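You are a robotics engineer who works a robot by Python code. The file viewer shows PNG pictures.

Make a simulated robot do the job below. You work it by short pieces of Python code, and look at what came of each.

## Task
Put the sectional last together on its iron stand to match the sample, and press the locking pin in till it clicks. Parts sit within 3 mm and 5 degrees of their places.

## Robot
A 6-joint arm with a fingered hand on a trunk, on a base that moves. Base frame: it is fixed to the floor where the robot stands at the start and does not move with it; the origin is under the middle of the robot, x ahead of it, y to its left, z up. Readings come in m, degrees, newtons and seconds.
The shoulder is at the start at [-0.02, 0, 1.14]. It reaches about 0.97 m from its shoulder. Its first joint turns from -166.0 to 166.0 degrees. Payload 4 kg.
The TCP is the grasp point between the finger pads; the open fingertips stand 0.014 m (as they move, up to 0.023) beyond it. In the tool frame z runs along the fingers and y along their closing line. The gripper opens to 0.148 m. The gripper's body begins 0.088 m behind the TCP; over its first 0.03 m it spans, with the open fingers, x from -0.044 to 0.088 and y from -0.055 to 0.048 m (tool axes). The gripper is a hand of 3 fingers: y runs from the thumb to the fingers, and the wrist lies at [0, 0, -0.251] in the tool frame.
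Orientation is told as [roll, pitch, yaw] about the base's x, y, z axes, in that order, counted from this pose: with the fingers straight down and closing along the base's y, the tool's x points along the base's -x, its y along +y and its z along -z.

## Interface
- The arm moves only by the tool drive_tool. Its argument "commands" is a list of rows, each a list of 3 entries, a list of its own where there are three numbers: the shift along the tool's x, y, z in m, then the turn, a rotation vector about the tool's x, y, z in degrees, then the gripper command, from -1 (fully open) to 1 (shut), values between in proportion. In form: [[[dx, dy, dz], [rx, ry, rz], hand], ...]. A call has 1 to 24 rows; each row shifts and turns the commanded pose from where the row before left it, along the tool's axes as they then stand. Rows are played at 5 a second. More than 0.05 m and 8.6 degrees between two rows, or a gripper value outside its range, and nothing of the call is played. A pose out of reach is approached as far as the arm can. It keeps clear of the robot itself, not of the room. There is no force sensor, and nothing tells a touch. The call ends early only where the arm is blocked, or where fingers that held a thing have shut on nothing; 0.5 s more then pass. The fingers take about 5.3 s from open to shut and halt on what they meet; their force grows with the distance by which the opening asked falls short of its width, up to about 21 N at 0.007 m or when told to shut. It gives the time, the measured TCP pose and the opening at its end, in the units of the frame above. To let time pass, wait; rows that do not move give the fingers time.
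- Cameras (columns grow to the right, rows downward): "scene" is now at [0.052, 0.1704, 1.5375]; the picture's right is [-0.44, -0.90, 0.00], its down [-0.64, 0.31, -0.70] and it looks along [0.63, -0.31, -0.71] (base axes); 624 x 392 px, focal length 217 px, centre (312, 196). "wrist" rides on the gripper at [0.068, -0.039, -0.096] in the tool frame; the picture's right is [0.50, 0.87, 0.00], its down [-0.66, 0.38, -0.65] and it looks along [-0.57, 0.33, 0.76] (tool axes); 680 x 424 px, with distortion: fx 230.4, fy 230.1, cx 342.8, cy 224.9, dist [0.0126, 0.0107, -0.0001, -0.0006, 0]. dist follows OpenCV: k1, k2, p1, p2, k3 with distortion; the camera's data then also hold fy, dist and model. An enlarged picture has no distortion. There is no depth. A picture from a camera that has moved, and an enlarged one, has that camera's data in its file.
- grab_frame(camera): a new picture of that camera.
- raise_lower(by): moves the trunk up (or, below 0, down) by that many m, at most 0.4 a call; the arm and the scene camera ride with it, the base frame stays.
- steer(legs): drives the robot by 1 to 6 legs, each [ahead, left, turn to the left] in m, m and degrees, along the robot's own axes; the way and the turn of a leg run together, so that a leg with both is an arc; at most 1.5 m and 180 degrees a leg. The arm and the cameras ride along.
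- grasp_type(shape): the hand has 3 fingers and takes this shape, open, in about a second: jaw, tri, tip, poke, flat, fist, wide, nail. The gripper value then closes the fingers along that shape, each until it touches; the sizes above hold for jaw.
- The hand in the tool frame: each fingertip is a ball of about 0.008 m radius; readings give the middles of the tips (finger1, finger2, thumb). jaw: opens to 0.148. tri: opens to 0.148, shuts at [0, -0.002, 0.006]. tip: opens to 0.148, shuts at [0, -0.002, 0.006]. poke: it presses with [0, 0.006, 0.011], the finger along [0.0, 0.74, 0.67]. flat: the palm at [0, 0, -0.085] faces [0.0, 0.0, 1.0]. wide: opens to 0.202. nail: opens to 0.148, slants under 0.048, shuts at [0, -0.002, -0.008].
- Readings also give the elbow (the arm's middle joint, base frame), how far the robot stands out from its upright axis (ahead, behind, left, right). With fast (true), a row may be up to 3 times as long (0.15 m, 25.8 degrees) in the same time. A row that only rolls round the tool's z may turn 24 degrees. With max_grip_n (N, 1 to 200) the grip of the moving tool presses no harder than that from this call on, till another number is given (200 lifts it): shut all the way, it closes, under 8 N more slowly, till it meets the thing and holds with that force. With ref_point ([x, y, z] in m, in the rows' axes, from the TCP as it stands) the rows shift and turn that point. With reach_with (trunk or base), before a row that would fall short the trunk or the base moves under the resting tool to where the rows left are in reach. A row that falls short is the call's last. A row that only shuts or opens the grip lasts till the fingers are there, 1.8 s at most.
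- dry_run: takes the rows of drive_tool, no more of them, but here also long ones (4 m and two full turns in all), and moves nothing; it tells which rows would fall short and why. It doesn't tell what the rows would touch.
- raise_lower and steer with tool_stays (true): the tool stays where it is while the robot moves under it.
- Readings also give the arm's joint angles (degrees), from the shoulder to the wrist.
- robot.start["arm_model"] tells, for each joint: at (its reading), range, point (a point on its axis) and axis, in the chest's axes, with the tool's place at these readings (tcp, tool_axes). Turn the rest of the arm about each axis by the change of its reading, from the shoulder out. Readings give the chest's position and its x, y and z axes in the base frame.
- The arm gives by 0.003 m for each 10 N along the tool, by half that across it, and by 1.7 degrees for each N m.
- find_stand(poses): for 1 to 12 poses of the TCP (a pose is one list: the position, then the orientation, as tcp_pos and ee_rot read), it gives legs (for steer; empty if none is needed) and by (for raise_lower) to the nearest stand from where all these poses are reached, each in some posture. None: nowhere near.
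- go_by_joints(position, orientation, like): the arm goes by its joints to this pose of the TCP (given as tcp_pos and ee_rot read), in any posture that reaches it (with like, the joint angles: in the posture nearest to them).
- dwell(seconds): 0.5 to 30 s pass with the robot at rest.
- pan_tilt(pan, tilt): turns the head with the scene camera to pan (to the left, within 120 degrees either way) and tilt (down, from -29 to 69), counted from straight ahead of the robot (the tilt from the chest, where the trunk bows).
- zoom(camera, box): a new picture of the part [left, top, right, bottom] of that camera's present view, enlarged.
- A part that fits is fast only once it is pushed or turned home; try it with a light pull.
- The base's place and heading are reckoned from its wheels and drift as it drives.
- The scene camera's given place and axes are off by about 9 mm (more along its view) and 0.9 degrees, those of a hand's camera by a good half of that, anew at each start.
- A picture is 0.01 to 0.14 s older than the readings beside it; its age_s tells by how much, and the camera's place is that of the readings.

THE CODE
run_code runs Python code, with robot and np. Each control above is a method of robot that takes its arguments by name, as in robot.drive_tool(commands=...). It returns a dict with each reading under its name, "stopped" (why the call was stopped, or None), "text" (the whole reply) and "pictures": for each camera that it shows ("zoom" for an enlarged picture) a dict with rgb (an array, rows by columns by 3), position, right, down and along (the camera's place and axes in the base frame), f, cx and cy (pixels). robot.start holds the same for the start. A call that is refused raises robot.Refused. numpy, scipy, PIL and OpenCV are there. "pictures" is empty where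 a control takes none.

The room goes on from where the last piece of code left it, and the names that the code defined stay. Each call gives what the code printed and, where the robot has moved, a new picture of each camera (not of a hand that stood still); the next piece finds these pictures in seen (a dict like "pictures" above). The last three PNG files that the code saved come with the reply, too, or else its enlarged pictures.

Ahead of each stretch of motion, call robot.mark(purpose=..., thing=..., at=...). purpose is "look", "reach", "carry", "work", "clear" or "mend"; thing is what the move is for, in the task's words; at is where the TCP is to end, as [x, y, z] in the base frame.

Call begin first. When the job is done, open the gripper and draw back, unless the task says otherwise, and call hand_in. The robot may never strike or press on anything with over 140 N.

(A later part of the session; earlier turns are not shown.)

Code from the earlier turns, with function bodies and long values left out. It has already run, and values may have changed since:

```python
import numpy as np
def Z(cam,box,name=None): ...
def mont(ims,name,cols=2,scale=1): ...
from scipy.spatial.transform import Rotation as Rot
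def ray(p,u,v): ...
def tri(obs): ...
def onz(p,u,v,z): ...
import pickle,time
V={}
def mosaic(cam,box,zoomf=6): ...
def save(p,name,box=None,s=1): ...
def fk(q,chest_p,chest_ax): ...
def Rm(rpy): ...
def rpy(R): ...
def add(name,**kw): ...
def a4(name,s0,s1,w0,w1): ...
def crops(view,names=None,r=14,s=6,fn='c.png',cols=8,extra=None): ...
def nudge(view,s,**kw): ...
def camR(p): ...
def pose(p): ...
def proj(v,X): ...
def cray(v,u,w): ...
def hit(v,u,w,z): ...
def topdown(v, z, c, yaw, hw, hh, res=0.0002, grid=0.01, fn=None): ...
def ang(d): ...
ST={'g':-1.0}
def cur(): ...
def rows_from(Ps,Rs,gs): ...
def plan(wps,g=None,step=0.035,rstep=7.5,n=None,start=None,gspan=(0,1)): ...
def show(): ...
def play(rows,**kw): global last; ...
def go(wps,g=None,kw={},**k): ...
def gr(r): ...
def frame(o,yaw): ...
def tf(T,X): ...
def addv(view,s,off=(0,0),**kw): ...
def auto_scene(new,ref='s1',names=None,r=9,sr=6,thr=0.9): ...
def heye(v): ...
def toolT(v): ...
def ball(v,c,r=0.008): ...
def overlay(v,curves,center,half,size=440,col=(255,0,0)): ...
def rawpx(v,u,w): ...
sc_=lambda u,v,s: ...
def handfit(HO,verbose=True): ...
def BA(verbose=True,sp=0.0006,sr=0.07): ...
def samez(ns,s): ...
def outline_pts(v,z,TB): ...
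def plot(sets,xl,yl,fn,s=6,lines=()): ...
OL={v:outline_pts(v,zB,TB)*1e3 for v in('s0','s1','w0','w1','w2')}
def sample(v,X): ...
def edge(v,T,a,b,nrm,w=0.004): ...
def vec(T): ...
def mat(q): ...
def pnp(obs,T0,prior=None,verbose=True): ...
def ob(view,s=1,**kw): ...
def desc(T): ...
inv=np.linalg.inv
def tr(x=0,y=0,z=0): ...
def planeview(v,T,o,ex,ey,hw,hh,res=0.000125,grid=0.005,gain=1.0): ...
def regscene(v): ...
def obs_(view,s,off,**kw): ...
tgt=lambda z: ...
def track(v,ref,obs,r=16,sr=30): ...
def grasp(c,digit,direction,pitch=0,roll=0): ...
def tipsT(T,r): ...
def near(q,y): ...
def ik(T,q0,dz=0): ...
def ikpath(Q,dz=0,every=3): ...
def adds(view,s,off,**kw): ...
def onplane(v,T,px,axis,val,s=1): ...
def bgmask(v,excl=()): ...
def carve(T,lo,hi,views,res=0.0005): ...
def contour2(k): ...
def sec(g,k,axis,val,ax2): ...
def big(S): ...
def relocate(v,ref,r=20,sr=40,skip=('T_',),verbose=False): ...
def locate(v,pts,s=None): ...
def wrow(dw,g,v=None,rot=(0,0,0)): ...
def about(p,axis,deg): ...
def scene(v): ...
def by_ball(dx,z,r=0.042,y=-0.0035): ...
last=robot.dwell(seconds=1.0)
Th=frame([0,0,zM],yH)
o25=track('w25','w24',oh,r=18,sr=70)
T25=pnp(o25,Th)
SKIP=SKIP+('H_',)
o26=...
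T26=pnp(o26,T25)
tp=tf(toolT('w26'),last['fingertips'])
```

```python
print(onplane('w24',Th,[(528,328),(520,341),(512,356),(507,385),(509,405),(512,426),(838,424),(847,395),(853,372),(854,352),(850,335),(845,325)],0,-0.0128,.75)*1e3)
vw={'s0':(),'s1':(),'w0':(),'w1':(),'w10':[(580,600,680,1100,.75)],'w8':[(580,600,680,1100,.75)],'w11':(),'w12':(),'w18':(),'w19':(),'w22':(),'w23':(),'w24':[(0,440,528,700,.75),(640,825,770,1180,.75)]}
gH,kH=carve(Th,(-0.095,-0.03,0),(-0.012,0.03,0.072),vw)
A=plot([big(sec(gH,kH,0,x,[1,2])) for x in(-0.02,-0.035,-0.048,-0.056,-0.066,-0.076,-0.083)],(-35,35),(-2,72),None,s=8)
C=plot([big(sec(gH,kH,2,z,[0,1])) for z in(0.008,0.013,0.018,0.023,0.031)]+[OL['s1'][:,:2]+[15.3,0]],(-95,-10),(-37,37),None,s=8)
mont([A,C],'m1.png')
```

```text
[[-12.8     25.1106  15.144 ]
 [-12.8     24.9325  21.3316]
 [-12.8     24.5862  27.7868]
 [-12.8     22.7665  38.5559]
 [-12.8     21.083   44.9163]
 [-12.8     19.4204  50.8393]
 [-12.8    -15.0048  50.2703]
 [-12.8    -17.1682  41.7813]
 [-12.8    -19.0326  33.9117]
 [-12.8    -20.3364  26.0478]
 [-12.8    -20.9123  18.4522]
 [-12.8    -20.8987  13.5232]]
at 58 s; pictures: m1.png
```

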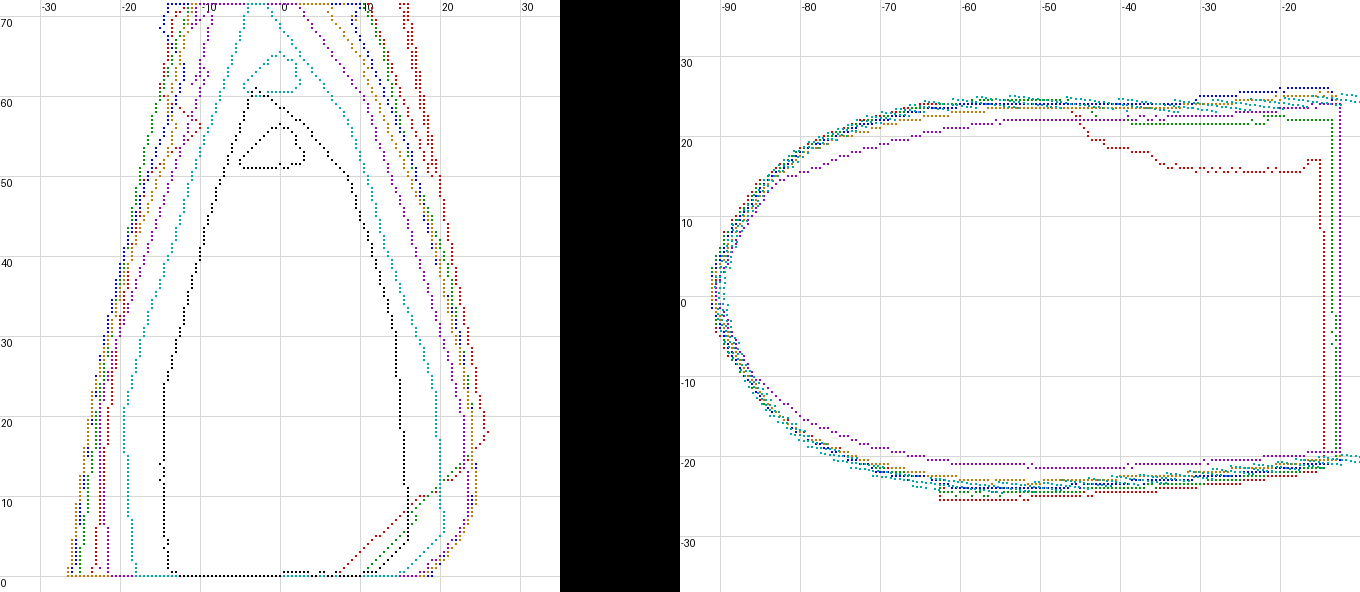

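```python
src='''
import numpy as np, mujoco
from scipy.spatial.transform import Rotation as Rot
from scipy.spatial import ConvexHull, HalfspaceIntersection
from scipy.optimize import linprog
XS=np.array([-90,-87,-80,-70,-57,-46,-34,-13,0,10,22,35,50,65,77,85,92,100,105,109.5])
YL=np.array([2,10,18,22.5,24.3,24,24,24.6,26,28,31,33.3,33,31,29,27,24,18.5,15.5,1])
YR=-np.array([2,10,18,22.5,24,23.8,22.5,20.7,20.7,23,27,32,34.3,35,34.7,33.3,30.7,26,24,9])
HT=np.array([38,46,52,57.5,63,66.5,69.4,69.6,69.5,62.5,50,41.5,36.2,31,27.5,25.5,23.3,20.5,18.5,13])
ZB=np.array([10,5,2,1,1,1,2,3,3,2,1,0,0,0,0.7,1.2,2.2,3.8,5,8])
def section(x,coarse):
    yl,yr,h,zb=[np.interp(x,XS,a) for a in(YL,YR,HT,ZB)];c=(yl+yr)/2;w=(yl-yr)/2
    t=np.clip((x-0)/45,0,1)
    if coarse: A=np.array([[.82,0],[1,.17],[.66,.78],[.4,1]]);B=np.array([[.96,0],[1,.14],[.55,.83],[.1,1]])
    else: A=np.array([[.82,0],[.98,.08],[1,.2],[.97,.36],[.87,.55],[.70,.74],[.55,.9],[.45,1]]);B=np.array([[.96,0],[1,.1],[1,.2],[.95,.37],[.86,.54],[.7,.73],[.45,.9],[.12,1]])
    P=A*(1-t)+B*t
    return np.array([[x,c*(1-0.7*p[1]*(1-t))+s*w*p[0],zb+(h-zb)*p[1]] for p in P for s in(1,-1)])
def piece(x0,x1,z0,z1,coarse,extra=()):
    xs=[x0]+[x for x in XS if x0<x<x1]+[x1]
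    H=ConvexHull(np.concatenate([section(x,coarse) for x in xs])).equations
    H=np.r_[H,[[0,0,-1,z0],[0,0,1,-z1]]+[list(e) for e in extra]]
    r=linprog([0,0,0,-1],A_ub=np.c_[H[:,:3],np.linalg.norm(H[:,:3],axis=1)],b_ub=-H[:,3],bounds=[(None,None)]*4)
    Vv=HalfspaceIntersection(H,r.x[:3]).intersections;Vv=np.unique(Vv.round(3),axis=0);return Vv[ConvexHull(Vv).vertices]
def holed(x0,x1,z0,zt,hx,hr,coarse,z1=99,n=8):
    out=[piece(x0,x1,zt,z1,coarse)]
    for k in range(n):
        a=2*np.pi*k/n;b=np.pi/n;pl=lambda nx,ny,d:[nx,ny,0,-nx*hx+d]
        out.append(piece(x0,x1,z0,zt,coarse,[pl(-np.cos(a),-np.sin(a),hr),pl(np.sin(a-b),-np.cos(a-b),0),pl(-np.sin(a+b),np.cos(a+b),0)]))
    return out
from functools import lru_cache
@lru_cache(None)
def pieces(name,c,hole=0):
    if name=='toe': return (holed(50.2,77,15.3,27,60.7,hole,c) if hole else [piece(50.2,77,15.3,99,c)])+[piece(77,109.5,-1,99,c)]
    if name=='heel': return [piece(-90,-46,-1,99,c),piece(-46,-34.4,51.3,99,c)]+(holed(-46,-13,15,38,-28.7,hole,c,51.3) if hole else [piece(-46,-13,15,51.3,c)])
    if name=='inst': return [piece(-33.5,-12.1,51.5,99,c),piece(-12.1,10,28.2,99,c),piece(10,28,28.2,99,c),piece(28,49.3,28.2,99,c)]
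    if name=='sole': return [piece(-45.1,-12.1,-1,14.8,c),piece(-12.1,49.3,-1,28,c),piece(49.3,76.1,-1,15.1,c)]
def quat(R): q=Rot.from_matrix(R).as_quat();return np.r_[q[3],q[:3]]
S=lambda a:' '.join('%.6g'%x for x in np.ravel(a))
class Sim:
    def __init__(s,part,Tp,Th,r0,mu=0.5,coarse=1,ctrl='S',k=700,tors=0.002,static=(),hole=0,touch=0.7,mug=0.6,peg=3.8,extra=''):
        s.__dict__.update(ctrl=ctrl,k=k,touch=touch);A=B=W=''
        for i,p in enumerate(pieces(part,coarse,hole)): A+=f'<mesh name="p{i}" vertex="{S(p*1e-3)}"/>';B+=f'<geom type="mesh" mesh="p{i}" density="700" contype="1" conaffinity="6"/>'
        for nm in static:
            for i,p in enumerate(pieces(nm,coarse)): A+=f'<mesh name="{nm}{i}" vertex="{S(p*1e-3)}"/>';W+=f'<geom type="mesh" mesh="{nm}{i}" contype="2" conaffinity="5"/>'
        if static and hole:
            for j,(x,z0,z1) in enumerate([(-28.7,14,35.7),(27.8,27,38.8),(60.7,14,25.2)]):
                v=[[x+r*np.cos(a),r*np.sin(a),z] for r,z in((peg,z0),(peg,z1-3.5),(2.75,z1)) for a in np.arange(16)*np.pi/8]
                A+=f'<mesh name="g{j}" vertex="{S(np.array(v)*1e-3)}"/>';W+=f'<geom type="mesh" mesh="g{j}" contype="2" conaffinity="5"/>'
        F=''
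        for i,a in enumerate((30,150,-90)):
            F+=f"""<body name="f{i}" euler="0 0 {a}" pos="0 0 0.0055" gravcomp="1"><joint name="r{i}" type="slide" axis="1 0 0" damping="20" frictionloss="0.1"/><joint type="slide" axis="0 0 1" stiffness="6000" damping="60"/><inertial pos="0 0 0" mass="0.25" diaginertia="1e-4 1e-4 1e-4"/>
            <geom name="t{i}" type="capsule" size="0.008" fromto="0 0 0 0.014 0 -0.0205" priority="1" condim="4" friction="{mu} {tors} 0.0001" solref="0.016 1" solimp="0.95 0.95 0.001" contype="4" conaffinity="3"/>
            <geom type="capsule" size="0.008" fromto="0.014 0 -0.0205 0.026 0 -0.054" priority="1" friction="{mu} 0.001 0.0001" solref="0.016 1" contype="4" conaffinity="3"/></body>"""
        xml=f"""<mujoco><option timestep="0.001" cone="elliptic" impratio="100" integrator="implicitfast"><flag multiccd="enable"/></option><default><geom friction="0.4 0.005 0.0001" solref="0.004 1" solimp="0.95 0.99 0.001"/></default><asset>{A}</asset><worldbody>
        <geom type="plane" size="1 1 .1" friction="{mug} 0.005 0.0001" contype="2" conaffinity="5"/>{W}{extra}
        <body name="p" pos="{S(Tp[:3,3])}" quat="{S(quat(Tp[:3,:3]))}"><freejoint/>{B}</body>
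        <body name="h" pos="{S(Th[:3,3])}" quat="{S(quat(Th[:3,:3]))}" gravcomp="1"><freejoint/><inertial pos="0 0 0" mass="3" diaginertia=".05 .05 .05"/>{F}</body></worldbody></mujoco>"""
        s.m=mujoco.MjModel.from_xml_string(xml);s.d=mujoco.MjData(s.m)
        s.qa=[s.m.joint(f'r{i}').qposadr[0] for i in range(3)];s.va=[s.m.joint(f'r{i}').dofadr[0] for i in range(3)]
        s.d.qpos[s.qa]=r0;s.u=np.full(3,float(r0));s.lat=np.zeros(3,bool);s.sq=0;s.H=Th.copy();s.hb=s.m.body('h').id;s.pb=s.m.body('p').id;s.rc=r0;s.F=8;mujoco.mj_forward(s.m,s.d)
    def T(s,b):
        T=np.eye(4);T[:3,:3]=s.d.xmat[b].reshape(3,3);T[:3,3]=s.d.xpos[b];return T
    def run(s,t,H=None,r=None,F=None):
        if r is not None: s.rc=r
        if F is not None: s.F=F
        H0=s.H;H1=H0 if H is None else H;rv=Rot.from_matrix(H1[:3,:3]@H0[:3,:3].T).as_rotvec();n=int(t*1000);d=s.d
        us=np.linspace(0,1,n);us=us*us*(3-2*us);Q=(Rot.from_rotvec(us[:,None]*rv)*Rot.from_matrix(H0[:3,:3])).as_quat()[:,[3,0,1,2]].copy();P=H0[:3,3]+us[:,None]*(H1[:3,3]-H0[:3,3]);e=np.zeros(3)
        for i in range(n):
            if i%2==0:
                R=d.xmat[s.hb].reshape(3,3);mujoco.mju_subQuat(e,Q[i],d.qpos[10:14])
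                d.xfrc_applied[s.hb,:3]=R@(np.array([6600,6600,3300])*(R.T@(P[i]-d.qpos[7:10])))-250*d.qvel[6:9]
                d.xfrc_applied[s.hb,3:]=R@(34*e-2.0*d.qvel[9:12])
                q=d.qpos[s.qa];f=s.k*(q-s.u)+s.sq+20*d.qvel[s.va]
                op=s.rc>s.u+1e-6
                s.lat=(s.lat|(f>s.touch))&~op
                s.u=np.where(op,np.minimum(s.u+2.8e-5,s.rc),np.where(s.lat,s.u,np.maximum(s.u-2.4e-5,s.rc)))
                done=(s.lat|(s.u<=s.rc+1e-6)).all() and s.lat.sum()>=2
                Ft=min(s.F,6000*max(0,np.mean(s.u[s.lat])-s.rc)) if done else 0
                s.sq+=np.clip(max(Ft-s.touch,0)-s.sq,-0.1,0.04)
                fo=s.k*(q-s.u)+s.sq*s.lat
                if s.ctrl=='C' and done: s.u=np.where(s.lat&(fo<s.sq+s.touch-0.2),s.u-2.4e-5,s.u)
                d.qfrc_applied[s.va]=-fo
            mujoco.mj_step(s.m,d)
        s.H=H1.copy();return s
    def tips(s):
        Ti=np.linalg.inv(s.T(s.pb));return np.array([(Ti@np.r_[s.d.body(f'f{i}').xpos,1])[:3] for i in range(3)])*1e3
    def state(s,ref=(0,0,0)):
        T=s.T(s.pb);return 'ref %s rpy %s r %s tips %s'%(((T@np.r_[np.array(ref)*1e-3,1])[:3]*1e3).round(1).tolist(),Rot.from_matrix(T[:3,:3]).as_euler('xyz',degrees=True).round(0).tolist(),(s.d.qpos[s.qa]*1e3).round(0).tolist(),s.tips().round(0).tolist())
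'''
open('mysim.py','w').write(src)
import importlib,sys,os;sys.path.insert(0,os.getcwd());import mysim;importlib.reload(mysim);from mysim import Sim
print(os.cpu_count())
I4=np.eye(4);t0=time.time()
for ctrl in 'SC':
  for mu in(0.3,0.4,0.5,0.6,0.75):
    H=grasp([-0.0604,0.0,0.0214],'f2',180);s=Sim('heel',tr(0,0,-0.001),H,0.042,mu=mu,ctrl=ctrl)
    s.run(1.3,r=0.008,F=8);a=s.state((-45.6,0,1));s.run(0.8,tr(0,0,0.011)@H).run(0.3)
    print(ctrl,mu,a[:62],'\n     ->',s.state((-45.6,0,1)))
print(time.time()-t0,s.m.body('p').mass,s.m.body('p').ipos)
```

```text
2
S 0.3 ref [-45.3, -0.0, -0.0] rpy [0.0, 2.0, -0.0] r [34.0, 35.0, 34 
     -> ref [-43.1, 0.0, -0.1] rpy [-0.0, 15.0, 0.0] r [31.0, 28.0, 31.0] tips [[-56.0, -27.0, 32.0], [-98.0, -0.0, 21.0], [-56.0, 27.0, 32.0]]
S 0.4 ref [-45.6, -0.0, -0.0] rpy [0.0, 0.0, -0.0] r [33.0, 36.0, 34 
     -> ref [-42.7, 0.0, 6.1] rpy [0.0, 6.0, -0.0] r [32.0, 32.0, 32.0] tips [[-50.0, -28.0, 27.0], [-97.0, -0.0, 22.0], [-50.0, 28.0, 27.0]]
S 0.5 ref [-45.6, -0.0, -0.0] rpy [0.0, 0.0, -0.0] r [33.0, 36.0, 34 
     -> ref [-45.3, -0.3, 10.3] rpy [-0.0, 1.0, -0.0] r [34.0, 36.0, 33.0] tips [[-44.0, -29.0, 23.0], [-97.0, -0.0, 23.0], [-44.0, 29.0, 23.0]]
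S 0.6 ref [-45.6, -0.0, -0.0] rpy [0.0, 0.0, -0.0] r [33.0, 36.0, 34 
     -> ref [-45.6, -0.1, 10.6] rpy [-0.0, 0.0, -0.0] r [33.0, 36.0, 34.0] tips [[-44.0, -29.0, 23.0], [-97.0, -0.0, 23.0], [-44.0, 29.0, 23.0]]
S 0.75 ref [-45.6, -0.0, -0.0] rpy [-0.0, -0.0, -0.0] r [33.0, 36.0,  
     -> ref [-45.7, -0.0, 10.6] rpy [-0.0, 0.0, -0.0] r [33.0, 36.0, 34.0] tips [[-44.0, -29.0, 23.0], [-97.0, -0.0, 23.0], [-44.0, 29.0, 23.0]]
C 0.3 ref [-42.5, -0.0, -0.0] rpy [-0.0, 5.0, -0.0] r [33.0, 31.0, 3 
     -> ref [-35.7, 0.0, -0.2] rpy [0.0, 21.0, -0.0] r [29.0, 17.0, 30.0] tips [[-67.0, -26.0, 30.0], [-97.0, -0.0, 19.0], [-67.0, 26.0, 30.0]]
C 0.4 ref [-45.4, -0.0, -0.0] rpy [0.0, 1.0, -0.0] r [34.0, 36.0, 34 
     -> ref [-39.6, -0.0, -0.1] rpy [0.0, 17.0, -0.0] r [30.0, 22.0, 30.0] tips [[-62.0, -26.0, 31.0], [-97.0, -0.0, 21.0], [-62.0, 26.0, 31.0]]
C 0.5 ref [-45.6, -0.0, -0.0] rpy [0.0, 0.0, -0.0] r [33.0, 36.0, 34 
     -> ref [-38.5, 0.0, -0.1] rpy [0.0, 16.0, 0.0] r [30.0, 22.0, 31.0] tips [[-61.0, -26.0, 31.0], [-97.0, 0.0, 21.0], [-61.0, 26.0, 31.0]]
C 0.6 ref [-45.6, -0.0, -0.0] rpy [0.0, 0.0, -0.0] r [33.0, 36.0, 34 
     -> ref [-45.6, -0.1, 10.6] rpy [-0.0, 0.0, -0.0] r [33.0, 36.0, 34.0] tips [[-44.0, -29.0, 23.0], [-97.0, -0.0, 23.0], [-44.0, 29.0, 23.0]]
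C 0.75 ref [-45.6, -0.0, -0.0] rpy [-0.0, -0.0, -0.0] r [33.0, 36.0,  
     -> ref [-45.7, -0.0, 10.6] rpy [-0.0, 0.0, -0.0] r [33.0, 36.0, 34.0] tips [[-44.0, -29.0, 23.0], [-97.0, -0.0, 23.0], [-44.0, 29.0, 23.0]]
1.6017146110534668 [0.0916] [-0.0508  0.0003  0.0302]
at 58 s; pictures: none, as the robot has not moved
```

```python
src=src.replace('solref="0.016 1" solimp="0.95 0.95 0.001"','solref="0.016 1" solimp="{imp}"').replace("extra=''):","extra='',imp='0.5 0.95 0.003'):")
open('mysim.py','w').write(src);importlib.reload(mysim);from mysim import Sim
def pit(s): return round(float(Rot.from_matrix(s.T(s.pb)[:3,:3]).as_euler('xyz',degrees=True)[1]))
def brief(s):
    t=s.tips();return 'p%3d zb%3d zf%3d r%s'%(pit(s),t[0,2],t[1:,2].mean(),(s.d.qpos[s.qa]*1e3).round().astype(int).tolist())
Z0=tr(0,0,-0.0007)
def episodes(**kw):
    out=[]
    H=grasp([0.0792,-0.004,0.0158],'f1',180,pitch=22);s=Sim('toe',Z0,H,0.043,**kw).run(0.2).run(1.3,r=0.008,F=8);out.append(brief(s))
    H=grasp([0.0780,-0.0037,0.0158],'f1',180,pitch=22);s=Sim('toe',Z0,H,0.042,**kw).run(0.3,tr(-0.003,0,-0.001)@H);H=tr(-0.0045,0,-0.0028)@H;s.run(0.5,H,r=0.008,F=8).run(0.8);out.append(brief(s))
    H=tr(0,0,0.004)@H;s.run(0.6,H).run(.2);out.append(brief(s))
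    H0_=H
    for u in(.25,.5,.75,1): s.run(0.5,tr(0.019*u,0,-0.0025*min(1,u/.4)-0.0007*u)@about(np.array([0.073,0,0.0007]),[0,1,0],-27*u)@H0_)
    out.append(brief(s))
    Tp=tr(0,0,-0.0005)@about(np.array([0.077,0,0.0007]),[0,1,0],-28.4)
    H=Tp@grasp([0.0772,-0.0036,0.0137],'f1',180,pitch=24.3);s=Sim('toe',Tp,H,0.0415,**kw).run(0.2).run(1.5,r=0.008,F=5);out.append(brief(s))
    H=tr(-0.004,0,0)@Tp@grasp([0.0763,-0.0036,0.0114],'f1',180,pitch=29.2);s=Sim('toe',Tp,tr(0.004,0,0)@H,0.042,**kw).run(0.4,H,r=0.04).run(1.8,r=0.008,F=2);out.append(brief(s))
    H=grasp([-0.0604,0.0,0.0214],'f2',180);s=Sim('heel',tr(0,0,-0.001),H,0.042,**kw).run(1.3,r=0.008,F=8);a=pit(s);s.run(0.8,tr(0,0,0.011)@H).run(0.3);out.append('heel %d %d %s'%(a,pit(s),(s.d.qpos[s.qa]*1e3).round().astype(int).tolist()))
    for z,F in((0.0129,21),(0.009,12)):
        H=grasp([0.0435,0.003,z],'th',0);s=Sim('sole',I4,H,0.051,**kw).run(1.4,r=0.008,F=F).run(0.8,tr(0,0,0.02)@H).run(1);out.append('sole %d'%((s.T(s.pb)@[0.02,0,0,1])[2]*1e3))
    return ' | '.join(out)
print('observed      p  9 zb 27 zf 15 r[32, 34, 30] | p  9 zb 20 zf 11 r[32, 34, 32] | p 11 zb 23 zf 14 r[32, 34, 31] | p  0 zb 13 zf 17 r[31, 30, 29] | p-14 zb 22 zf 12 r[31, 34, 34] | p  7 zb  7 zf 11 r[21, 38, 40] | heel 3 17 [29, 26, 29] | sole 0 | sole 20')
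for coarse in(1,0):
  for ctrl,mu in(('S',0.2),('S',0.25),('S',0.3),('S',0.35),('S',0.45),('C',0.3),('C',0.4),('C',0.5)):
    print(coarse,ctrl,'%.2f    '%mu,episodes(mu=mu,ctrl=ctrl,coarse=coarse))
```

```text
Traceback (most recent call last):
  File "code68", line 2, in <module>
    open('mysim.py','w').write(src);importlib.reload(mysim);from mysim import Sim
                                    ~~~~~~~~~~~~~~~~^^^^^^^
ImportError: module mysim not in sys.modules
at 58 s; pictures: none, as the robot has not moved
```

```python
def loadsim():
    global Sim,MS
    MS={};exec(src,MS);Sim=MS['Sim']
loadsim()
def pit(s): return round(float(Rot.from_matrix(s.T(s.pb)[:3,:3]).as_euler('xyz',degrees=True)[1]))
def brief(s):
    t=s.tips();return 'p%3d zb%3d zf%3d r%s'%(pit(s),t[0,2],t[1:,2].mean(),(s.d.qpos[s.qa]*1e3).round().astype(int).tolist())
Z0=tr(0,0,-0.0007)
def episodes(**kw):
    out=[]
    H=grasp([0.0792,-0.004,0.0158],'f1',180,pitch=22);s=Sim('toe',Z0,H,0.043,**kw).run(0.2).run(1.3,r=0.008,F=8);out.append(brief(s))
    H=grasp([0.0780,-0.0037,0.0158],'f1',180,pitch=22);s=Sim('toe',Z0,H,0.042,**kw).run(0.3,tr(-0.003,0,-0.001)@H);H=tr(-0.0045,0,-0.0028)@H;s.run(0.5,H,r=0.008,F=8).run(0.8);out.append(brief(s))
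    H=tr(0,0,0.004)@H;s.run(0.6,H).run(.2);out.append(brief(s))
    H0_=H
    for u in(.25,.5,.75,1): s.run(0.5,tr(0.019*u,0,-0.0025*min(1,u/.4)-0.0007*u)@about(np.array([0.073,0,0.0007]),[0,1,0],-27*u)@H0_)
    out.append(brief(s))
    Tp=tr(0,0,-0.0005)@about(np.array([0.077,0,0.0007]),[0,1,0],-28.4)
    H=Tp@grasp([0.0772,-0.0036,0.0137],'f1',180,pitch=24.3);s=Sim('toe',Tp,H,0.0415,**kw).run(0.2).run(1.5,r=0.008,F=5);out.append(brief(s))
    H=tr(-0.004,0,0)@Tp@grasp([0.0763,-0.0036,0.0114],'f1',180,pitch=29.2);s=Sim('toe',Tp,tr(0.004,0,0)@H,0.042,**kw).run(0.4,H,r=0.04).run(1.8,r=0.008,F=2);out.append(brief(s))
    H=grasp([-0.0604,0.0,0.0214],'f2',180);s=Sim('heel',tr(0,0,-0.001),H,0.042,**kw).run(1.3,r=0.008,F=8);a=pit(s);s.run(0.8,tr(0,0,0.011)@H).run(0.3);out.append('heel %d %d %s'%(a,pit(s),(s.d.qpos[s.qa]*1e3).round().astype(int).tolist()))
    for z,F in((0.0129,21),(0.009,12)):
        H=grasp([0.0435,0.003,z],'th',0);s=Sim('sole',I4,H,0.051,**kw).run(1.4,r=0.008,F=F).run(0.8,tr(0,0,0.02)@H).run(1);out.append('sole %d'%((s.T(s.pb)@[0.02,0,0,1])[2]*1e3))
    return '|'.join(out).replace(', ',',')
print('observed   p  9 zb 27 zf 15 r[32,34,30]|p  9 zb 20 zf 11 r[32,34,32]|p 11 zb 23 zf 14 r[32,34,31]|p  0 zb 13 zf 17 r[31,30,29]|p-14 zb 22 zf 12 r[31,34,34]|p  7 zb  7 zf 11 r[21,38,40]|heel 3 17 [29,26,29]|sole 0|sole 20')
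for coarse in(1,0):
  for ctrl,mu in(('S',0.2),('S',0.3),('S',0.4),('C',0.3),('C',0.4),('C',0.5)):
    print(coarse,ctrl,'%.2f  '%mu,episodes(mu=mu,ctrl=ctrl,coarse=coarse))
```

```text
observed   p  9 zb 27 zf 15 r[32,34,30]|p  9 zb 20 zf 11 r[32,34,32]|p 11 zb 23 zf 14 r[32,34,31]|p  0 zb 13 zf 17 r[31,30,29]|p-14 zb 22 zf 12 r[31,34,34]|p  7 zb  7 zf 11 r[21,38,40]|heel 3 17 [29,26,29]|sole 0|sole 20
1 S 0.20   p 12 zb 21 zf 14 r[31,31,30]|p  9 zb 19 zf  9 r[28,37,36]|p 14 zb 18 zf 13 r[25,34,33]|p 18 zb  2 zf 16 r[20,30,30]|p  5 zb  8 zf 15 r[24,37,36]|p-15 zb 17 zf  3 r[36,36,36]|heel 11 23 [29,23,29]|sole 0|sole 0
1 S 0.30   p 11 zb 23 zf 14 r[32,31,30]|p  8 zb 20 zf  9 r[28,37,36]|p 13 zb 19 zf 13 r[26,34,33]|p 16 zb  3 zf 16 r[20,31,30]|p  5 zb  8 zf 15 r[24,37,37]|p-22 zb 23 zf  2 r[35,38,38]|heel 4 16 [29,26,30]|sole 0|sole 0
1 S 0.40   p 10 zb 24 zf 14 r[32,31,30]|p  8 zb 20 zf  9 r[29,37,36]|p 13 zb 19 zf 13 r[26,34,33]|p 12 zb  6 zf 17 r[21,31,30]|p  5 zb  8 zf 15 r[24,37,37]|p-25 zb 26 zf  2 r[36,38,38]|heel 1 6 [31,30,31]|sole 11|sole 18
1 C 0.30   p 11 zb 23 zf 15 r[32,30,29]|p  8 zb 20 zf  9 r[28,37,36]|p 13 zb 19 zf 14 r[25,32,30]|p 21 zb  3 zf 19 r[20,25,24]|p  5 zb  8 zf 15 r[24,37,37]|p-20 zb 21 zf  2 r[34,38,37]|heel 5 21 [28,16,28]|sole 0|sole 0
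1 C 0.40   p 10 zb 24 zf 15 r[32,31,29]|p  8 zb 20 zf  9 r[28,37,36]|p 13 zb 19 zf 14 r[25,32,31]|p 13 zb  6 zf 18 r[22,27,26]|p  5 zb  8 zf 15 r[24,37,37]|p-23 zb 24 zf  3 r[35,38,38]|heel 1 18 [29,20,29]|sole 0|sole 0
1 C 0.50   p 10 zb 24 zf 14 r[32,31,30]|p  8 zb 21 zf 10 r[28,36,35]|p 12 zb 20 zf 14 r[25,33,32]|p 11 zb  7 zf 18 r[22,28,27]|p 13 zb  4 zf 16 r[23,30,30]|p-26 zb 27 zf  3 r[33,39,39]|heel 0 16 [29,21,29]|sole 19|sole 19
0 S 0.20   p 12 zb 22 zf 14 r[32,33,33]|p  9 zb 19 zf  9 r[29,38,38]|p 15 zb 18 zf 13 r[26,36,36]|p 19 zb  2 zf 17 r[20,32,32]|p  5 zb  8 zf 15 r[24,37,37]|p  9 zb  5 zf 11 r[19,39,39]|heel 7 13 [31,25,32]|sole 0|sole 19
0 S 0.30   p 11 zb 23 zf 14 r[33,34,33]|p  8 zb 20 zf  9 r[29,38,37]|p 13 zb 20 zf 13 r[27,36,36]|p 17 zb  3 zf 17 r[22,32,31]|p  4 zb  8 zf 15 r[24,37,37]|p-19 zb 22 zf  5 r[30,39,39]|heel 0 8 [33,28,33]|sole 0|sole 19
0 S 0.40   p 10 zb 23 zf 14 r[33,34,33]|p  6 zb 22 zf  9 r[29,38,37]|p 11 zb 21 zf 13 r[27,36,36]|p 13 zb  5 zf 18 r[23,32,32]|p-24 zb 25 zf  6 r[35,37,37]|p-25 zb 26 zf  4 r[33,39,39]|heel 0 1 [34,34,33]|sole 18|sole 19
0 C 0.30   p 11 zb 23 zf 15 r[32,33,32]|p  8 zb 20 zf  9 r[28,38,37]|p 13 zb 19 zf 14 r[26,36,35]|p 17 zb  6 zf 21 r[26,22,21]|p  4 zb  8 zf 15 r[24,37,37]|p-18 zb 21 zf  5 r[30,39,39]|heel 3 20 [31,15,30]|sole 0|sole 0
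0 C 0.40   p 11 zb 23 zf 14 r[32,33,32]|p  7 zb 21 zf  9 r[29,38,37]|p 12 zb 20 zf 13 r[26,36,35]|p 17 zb  5 zf 20 r[24,26,26]|p-22 zb 23 zf  7 r[34,37,37]|p-22 zb 23 zf  4 r[31,39,39]|heel 0 17 [32,20,30]|sole 0|sole 19
0 C 0.50   p  8 zb 26 zf 14 r[33,34,32]|p  4 zb 24 zf  9 r[30,38,37]|p 10 zb 23 zf 14 r[27,36,35]|p  8 zb 10 zf 20 r[31,27,27]|p-27 zb 28 zf  6 r[36,37,37]|p-25 zb 27 zf  4 r[33,39,39]|heel 0 0 [33,35,34]|sole 19|sole 19
at 58 s; pictures: none, as the robot has not moved
```

```python
src=src.replace("c=(yl+yr)/2;w=(yl-yr)/2","c=(yl+yr)/2;coarse,shr,spr=coarse;w=max(0.5,(yl-yr)/2-shr);zb=zb if x<=77 else 0.7+(zb-0.7)*spr")
src=src.replace("coarse=1,ctrl","coarse=(1,0,1),adv=0,ctrl").replace("touch=touch)","touch=touch,adv=adv)").replace("if s.ctrl=='C' and done:","if s.adv and done:").replace("-0.2),s.u-2.4e-5,s.u)","-0.2),s.u-2.4e-5*s.adv,s.u)")
src=src.replace("def pieces(name,c,hole=0):","def pieces(name,c,hole=0):\n    if name=='sole': c=(c[0],0,1)")
loadsim()
def tv(s): t=s.tips();r=s.d.qpos[s.qa]*1e3;return [pit(s),t[0,2],t[1:,2].mean(),r[0],r[1:].mean()]
OBSV=np.array([9,27,15,32.4,31.8, 9,20.5,11,32.4,33, 11,23,14,32,32.7, 0,13,17.5,30.8,29.6, -14,22.4,12.3,30.6,34.5, 7,7,10.6,21.4,38.8, 3,32.4,32.7,17,26.4,29.2, 0,20])
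SV=np.array([2.5,2.5,2,1.5,1.5]*3+[5,4,2,3,1.5]+[8,5,3,3,1.5]+[14,8,5,6,2]+[2,1.5,1.2,3,2,1.2,7,5])
def epi(dz=0,**kw):
    out=[];D=tr(0,0,dz)
    H=D@grasp([0.0792,-0.004,0.0158],'f1',180,pitch=22);s=Sim('toe',Z0,H,0.043,**kw).run(1.2,r=0.008,F=8);out+=tv(s)
    H=D@grasp([0.0780,-0.0037,0.0158],'f1',180,pitch=22);s=Sim('toe',Z0,H,0.042,**kw).run(0.3,tr(-0.003,0,-0.001)@H);H=tr(-0.0045,0,-0.0028)@H;s.run(0.5,H,r=0.008,F=8).run(0.7);out+=tv(s)
    H=tr(0,0,0.004)@H;s.run(0.6,H).run(.2);out+=tv(s)
    for u in(.33,.66,1): s.run(0.6,tr(0.019*u,0,-0.0025*min(1,u/.4)-0.0007*u)@about(np.array([0.073,0,0.0007]),[0,1,0],-27*u)@H)
    out+=tv(s)
    Tp=tr(0,0,-0.0006)@about(np.array([0.077,0,0.0007]),[0,1,0],-28.4)
    H=D@Tp@grasp([0.0772,-0.0036,0.0137],'f1',180,pitch=24.3);s=Sim('toe',Tp,H,0.0415,**kw).run(1.3,r=0.008,F=5);out+=tv(s)
    H=D@tr(-0.004,0,0)@Tp@grasp([0.0763,-0.0036,0.0114],'f1',180,pitch=29.2);s=Sim('toe',Tp,tr(0.004,0,0)@H,0.042,**kw).run(0.4,H,r=0.04).run(1.6,r=0.008,F=2);out+=tv(s)
    H=D@grasp([-0.0604,0.0,0.0214],'f2',180);s=Sim('heel',tr(0,0,-0.001),H,0.042,**kw).run(1.3,r=0.008,F=8);r=s.d.qpos[s.qa]*1e3;out+=[pit(s),r[1],r[::2].mean()]
    s.run(0.8,tr(0,0,0.011)@H).run(0.3);r=s.d.qpos[s.qa]*1e3;out+=[pit(s),r[1],r[::2].mean()]
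    for z,F in((0.0129,21),(0.009,12)):
        H=D@grasp([0.0435,0.003,z],'th',0);s=Sim('sole',I4,H,0.047,**kw).run(1.0,r=0.008,F=F).run(0.6,tr(0,0,0.02)@H).run(.4);out.append((s.T(s.pb)@[0.02,0,0,1])[2]*1e3)
    return np.array(out,float)
rng=np.random.default_rng(0);FIT=[]
def draw(): return dict(mu=round(rng.uniform(0.22,0.6),2),k=int(np.exp(rng.uniform(np.log(400),np.log(4000)))),touch=round(float(np.exp(rng.uniform(np.log(0.3),np.log(3)))),2),coarse=(int(rng.integers(2)),float(rng.choice([0,1,2])),float(rng.choice([0.5,1]))),adv=float(rng.choice([0,0,0.15,0.4])),imp=str(rng.choice(['0.5 0.95 0.003','0.2 0.95 0.004','0.05 0.97 0.005'])),dz=round(rng.uniform(-0.0005,0.002),4),mug=round(rng.uniform(0.3,0.9),2))
def score(o): z=(o-OBSV)/SV;return float(np.sum(np.log1p(z**2/4)*4))
t0=time.time()
while time.time()-t0<100:
    p=draw();o=epi(**p);FIT.append((score(o),p,o))
FIT.sort(key=lambda x:x[0]);print(len(FIT))
for f in FIT[:8]: print(round(f[0],1),f[1])
print(FIT[0][2].round(0).tolist())
```

```text
116
40.3 {'mu': 0.28, 'k': 2845, 'touch': 1.99, 'coarse': (0, 2.0, 0.5), 'adv': 0.0, 'imp': '0.2 0.95 0.004', 'dz': 0.0016, 'mug': 0.71}
40.3 {'mu': 0.37, 'k': 1471, 'touch': 2.9, 'coarse': (0, 1.0, 0.5), 'adv': 0.4, 'imp': '0.2 0.95 0.004', 'dz': 0.0017, 'mug': 0.87}
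40.6 {'mu': 0.3, 'k': 539, 'touch': 0.4, 'coarse': (0, 2.0, 0.5), 'adv': 0.0, 'imp': '0.2 0.95 0.004', 'dz': 0.0017, 'mug': 0.44}
41.5 {'mu': 0.28, 'k': 3012, 'touch': 2.35, 'coarse': (1, 0.0, 0.5), 'adv': 0.15, 'imp': '0.5 0.95 0.003', 'dz': 0.0011, 'mug': 0.77}
43.6 {'mu': 0.35, 'k': 1077, 'touch': 2.77, 'coarse': (0, 1.0, 1.0), 'adv': 0.0, 'imp': '0.5 0.95 0.003', 'dz': 0.0017, 'mug': 0.44}
45.7 {'mu': 0.49, 'k': 2793, 'touch': 1.43, 'coarse': (0, 1.0, 0.5), 'adv': 0.15, 'imp': '0.2 0.95 0.004', 'dz': 0.0018, 'mug': 0.53}
47.5 {'mu': 0.36, 'k': 2044, 'touch': 0.51, 'coarse': (1, 0.0, 0.5), 'adv': 0.15, 'imp': '0.5 0.95 0.003', 'dz': 0.0006, 'mug': 0.38}
47.9 {'mu': 0.42, 'k': 993, 'touch': 1.85, 'coarse': (1, 0.0, 0.5), 'adv': 0.15, 'imp': '0.05 0.97 0.005', 'dz': 0.0009, 'mug': 0.89}
[7.0, 26.0, 14.0, 32.0, 31.0, 5.0, 24.0, 11.0, 30.0, 34.0, 9.0, 24.0, 14.0, 29.0, 32.0, 7.0, 8.0, 17.0, 29.0, 31.0, 1.0, 12.0, 16.0, 26.0, 33.0, 5.0, 10.0, 12.0, 21.0, 36.0, 12.0, 30.0, 30.0, 14.0, 29.0, 30.0, -0.0, 19.0]
at 58 s; pictures: none, as the robot has not moved
```

```python
import inspect,time
print(src)
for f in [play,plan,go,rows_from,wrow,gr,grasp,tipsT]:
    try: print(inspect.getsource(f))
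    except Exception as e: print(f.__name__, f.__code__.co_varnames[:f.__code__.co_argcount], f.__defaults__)
print(ST, desc(T26))
print([ (round(s,2),p) for s,p,o in FIT[:8]])
```

```text
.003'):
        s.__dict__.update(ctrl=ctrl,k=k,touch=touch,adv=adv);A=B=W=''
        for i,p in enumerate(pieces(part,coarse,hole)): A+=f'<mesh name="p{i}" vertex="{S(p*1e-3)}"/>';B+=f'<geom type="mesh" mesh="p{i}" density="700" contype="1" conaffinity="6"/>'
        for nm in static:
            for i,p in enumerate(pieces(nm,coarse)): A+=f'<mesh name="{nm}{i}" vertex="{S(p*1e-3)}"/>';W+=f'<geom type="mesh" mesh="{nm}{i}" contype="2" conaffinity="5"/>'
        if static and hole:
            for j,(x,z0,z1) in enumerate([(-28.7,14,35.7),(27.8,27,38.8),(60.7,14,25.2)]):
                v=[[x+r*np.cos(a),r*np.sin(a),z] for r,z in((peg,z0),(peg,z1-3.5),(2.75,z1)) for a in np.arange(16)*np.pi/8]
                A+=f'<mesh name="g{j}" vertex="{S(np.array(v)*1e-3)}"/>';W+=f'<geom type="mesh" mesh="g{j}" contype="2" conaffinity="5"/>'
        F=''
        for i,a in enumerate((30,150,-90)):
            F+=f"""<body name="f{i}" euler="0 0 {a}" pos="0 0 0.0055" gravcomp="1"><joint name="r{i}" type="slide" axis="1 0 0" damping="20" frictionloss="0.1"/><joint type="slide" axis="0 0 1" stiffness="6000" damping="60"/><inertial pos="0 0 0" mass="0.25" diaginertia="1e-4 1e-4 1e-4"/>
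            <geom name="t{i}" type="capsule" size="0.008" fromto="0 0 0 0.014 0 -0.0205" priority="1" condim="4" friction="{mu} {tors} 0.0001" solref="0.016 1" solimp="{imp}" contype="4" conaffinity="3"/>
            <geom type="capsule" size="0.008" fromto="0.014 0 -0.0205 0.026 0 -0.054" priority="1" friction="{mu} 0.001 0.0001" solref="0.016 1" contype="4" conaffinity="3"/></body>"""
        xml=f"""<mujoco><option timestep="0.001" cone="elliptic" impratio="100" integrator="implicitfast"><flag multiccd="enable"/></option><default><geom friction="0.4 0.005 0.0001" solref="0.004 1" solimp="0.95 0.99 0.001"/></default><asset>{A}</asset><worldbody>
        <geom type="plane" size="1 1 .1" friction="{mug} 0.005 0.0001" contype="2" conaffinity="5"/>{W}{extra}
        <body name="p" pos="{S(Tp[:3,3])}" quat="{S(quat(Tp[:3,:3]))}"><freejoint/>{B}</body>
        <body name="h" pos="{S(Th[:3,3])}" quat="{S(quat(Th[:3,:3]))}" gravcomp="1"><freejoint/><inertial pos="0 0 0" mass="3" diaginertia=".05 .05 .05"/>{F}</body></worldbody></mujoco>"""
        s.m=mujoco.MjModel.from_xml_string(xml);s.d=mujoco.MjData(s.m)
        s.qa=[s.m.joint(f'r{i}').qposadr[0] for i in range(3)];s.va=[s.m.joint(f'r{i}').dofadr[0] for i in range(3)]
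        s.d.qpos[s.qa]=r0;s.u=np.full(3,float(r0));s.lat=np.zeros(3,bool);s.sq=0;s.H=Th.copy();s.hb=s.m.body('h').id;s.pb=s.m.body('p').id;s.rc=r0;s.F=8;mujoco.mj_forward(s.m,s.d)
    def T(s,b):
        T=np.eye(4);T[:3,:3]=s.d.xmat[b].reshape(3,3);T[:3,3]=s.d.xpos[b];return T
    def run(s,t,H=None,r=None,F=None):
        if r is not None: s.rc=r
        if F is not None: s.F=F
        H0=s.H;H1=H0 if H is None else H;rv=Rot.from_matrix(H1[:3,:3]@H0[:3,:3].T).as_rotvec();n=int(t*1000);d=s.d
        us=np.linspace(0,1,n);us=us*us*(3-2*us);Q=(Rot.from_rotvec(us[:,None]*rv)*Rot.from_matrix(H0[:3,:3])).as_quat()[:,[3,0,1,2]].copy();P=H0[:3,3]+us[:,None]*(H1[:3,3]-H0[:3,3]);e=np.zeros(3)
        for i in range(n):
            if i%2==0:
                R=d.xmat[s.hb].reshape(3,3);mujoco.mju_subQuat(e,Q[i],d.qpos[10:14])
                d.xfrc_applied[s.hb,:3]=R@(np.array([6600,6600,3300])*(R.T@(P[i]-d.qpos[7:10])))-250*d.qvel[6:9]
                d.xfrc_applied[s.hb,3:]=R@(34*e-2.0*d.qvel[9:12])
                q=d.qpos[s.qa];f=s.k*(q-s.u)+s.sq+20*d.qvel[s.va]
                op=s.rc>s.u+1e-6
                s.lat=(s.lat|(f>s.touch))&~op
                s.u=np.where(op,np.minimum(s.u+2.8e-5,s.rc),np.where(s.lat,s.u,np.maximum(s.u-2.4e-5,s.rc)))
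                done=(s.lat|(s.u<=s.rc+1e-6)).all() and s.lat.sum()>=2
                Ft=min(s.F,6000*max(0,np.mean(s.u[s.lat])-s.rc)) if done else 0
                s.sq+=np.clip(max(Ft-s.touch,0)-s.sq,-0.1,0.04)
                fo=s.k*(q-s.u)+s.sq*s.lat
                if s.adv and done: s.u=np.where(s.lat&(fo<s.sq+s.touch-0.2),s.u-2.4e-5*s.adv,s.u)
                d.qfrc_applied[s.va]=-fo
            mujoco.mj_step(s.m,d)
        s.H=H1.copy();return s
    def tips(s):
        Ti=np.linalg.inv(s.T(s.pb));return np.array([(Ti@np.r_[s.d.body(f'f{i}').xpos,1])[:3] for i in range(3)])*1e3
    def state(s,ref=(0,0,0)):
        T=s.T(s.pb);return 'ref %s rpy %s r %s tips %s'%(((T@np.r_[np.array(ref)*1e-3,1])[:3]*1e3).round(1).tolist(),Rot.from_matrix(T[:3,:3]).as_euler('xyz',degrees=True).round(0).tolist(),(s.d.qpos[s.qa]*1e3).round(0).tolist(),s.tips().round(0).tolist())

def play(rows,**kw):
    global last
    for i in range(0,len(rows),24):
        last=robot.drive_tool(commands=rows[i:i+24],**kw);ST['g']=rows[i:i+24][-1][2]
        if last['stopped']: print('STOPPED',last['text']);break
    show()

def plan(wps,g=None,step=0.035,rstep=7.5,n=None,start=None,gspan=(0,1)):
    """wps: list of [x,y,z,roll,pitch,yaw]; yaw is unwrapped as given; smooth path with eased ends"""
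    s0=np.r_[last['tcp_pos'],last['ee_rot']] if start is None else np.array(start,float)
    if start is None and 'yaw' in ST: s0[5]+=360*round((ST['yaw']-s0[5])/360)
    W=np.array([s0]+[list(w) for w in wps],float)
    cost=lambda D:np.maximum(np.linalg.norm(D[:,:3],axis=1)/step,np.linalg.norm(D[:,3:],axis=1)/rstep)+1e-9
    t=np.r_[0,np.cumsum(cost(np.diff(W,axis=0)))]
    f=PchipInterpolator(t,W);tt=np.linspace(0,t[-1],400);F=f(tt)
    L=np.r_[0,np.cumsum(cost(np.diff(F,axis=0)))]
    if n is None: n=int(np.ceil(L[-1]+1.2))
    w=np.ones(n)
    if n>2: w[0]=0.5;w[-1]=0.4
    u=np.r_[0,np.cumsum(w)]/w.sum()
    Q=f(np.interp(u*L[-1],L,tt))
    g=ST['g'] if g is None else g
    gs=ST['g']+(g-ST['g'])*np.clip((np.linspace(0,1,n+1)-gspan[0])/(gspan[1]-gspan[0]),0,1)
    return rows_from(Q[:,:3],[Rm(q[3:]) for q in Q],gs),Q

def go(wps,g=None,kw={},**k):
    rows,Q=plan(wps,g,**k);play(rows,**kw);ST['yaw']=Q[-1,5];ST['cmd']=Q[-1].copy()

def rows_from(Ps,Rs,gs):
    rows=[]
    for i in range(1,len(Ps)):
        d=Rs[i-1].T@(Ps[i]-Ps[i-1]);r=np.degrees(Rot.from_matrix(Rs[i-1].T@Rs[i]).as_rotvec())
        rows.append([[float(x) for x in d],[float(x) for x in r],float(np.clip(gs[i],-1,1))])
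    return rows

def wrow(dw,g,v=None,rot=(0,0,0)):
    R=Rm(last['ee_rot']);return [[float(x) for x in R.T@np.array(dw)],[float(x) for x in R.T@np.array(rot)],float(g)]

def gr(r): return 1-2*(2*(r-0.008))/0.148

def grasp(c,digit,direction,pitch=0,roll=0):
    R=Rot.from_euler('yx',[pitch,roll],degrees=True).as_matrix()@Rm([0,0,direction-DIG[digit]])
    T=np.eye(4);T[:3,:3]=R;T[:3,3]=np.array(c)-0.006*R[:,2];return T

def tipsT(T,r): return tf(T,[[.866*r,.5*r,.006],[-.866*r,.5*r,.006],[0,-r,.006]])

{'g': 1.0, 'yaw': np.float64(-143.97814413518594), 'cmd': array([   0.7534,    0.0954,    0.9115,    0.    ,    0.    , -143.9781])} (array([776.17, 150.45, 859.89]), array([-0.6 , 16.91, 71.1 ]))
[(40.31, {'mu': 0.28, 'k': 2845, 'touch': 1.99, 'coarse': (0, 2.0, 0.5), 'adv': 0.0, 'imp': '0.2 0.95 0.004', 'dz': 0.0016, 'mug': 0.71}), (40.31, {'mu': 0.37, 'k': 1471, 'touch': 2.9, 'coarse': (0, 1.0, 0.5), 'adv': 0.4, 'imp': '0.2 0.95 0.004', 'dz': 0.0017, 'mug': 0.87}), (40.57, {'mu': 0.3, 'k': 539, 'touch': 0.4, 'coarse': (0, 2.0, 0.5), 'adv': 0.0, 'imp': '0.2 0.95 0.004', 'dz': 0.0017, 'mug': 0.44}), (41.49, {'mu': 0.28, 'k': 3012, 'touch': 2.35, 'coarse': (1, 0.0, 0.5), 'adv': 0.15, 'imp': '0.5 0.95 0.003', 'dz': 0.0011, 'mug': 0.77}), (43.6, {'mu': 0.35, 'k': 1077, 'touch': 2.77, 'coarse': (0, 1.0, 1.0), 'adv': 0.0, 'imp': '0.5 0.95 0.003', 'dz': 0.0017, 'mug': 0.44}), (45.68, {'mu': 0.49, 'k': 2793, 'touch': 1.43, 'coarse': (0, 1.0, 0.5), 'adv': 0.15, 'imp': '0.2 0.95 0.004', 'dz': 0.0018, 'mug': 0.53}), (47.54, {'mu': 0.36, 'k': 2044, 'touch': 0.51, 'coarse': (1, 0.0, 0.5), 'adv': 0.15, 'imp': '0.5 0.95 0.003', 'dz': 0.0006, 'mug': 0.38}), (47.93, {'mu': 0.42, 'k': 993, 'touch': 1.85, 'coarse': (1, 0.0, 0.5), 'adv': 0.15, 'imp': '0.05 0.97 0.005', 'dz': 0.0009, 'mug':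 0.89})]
at 58 s; pictures: none, as the robot has not moved
```

```python
save(V['w26'],'a.png',None,0.6);save(V['s26'],'b.png',None,1.4)
p=robot.grab_frame(camera='scene')['pictures']['scene'];save(p,'c.png',None,2)
print(V['w26']['rgb'].shape)
```

```text
(1577, 2120, 3)
at 58 s; pictures: a.png, b.png, c.png
```

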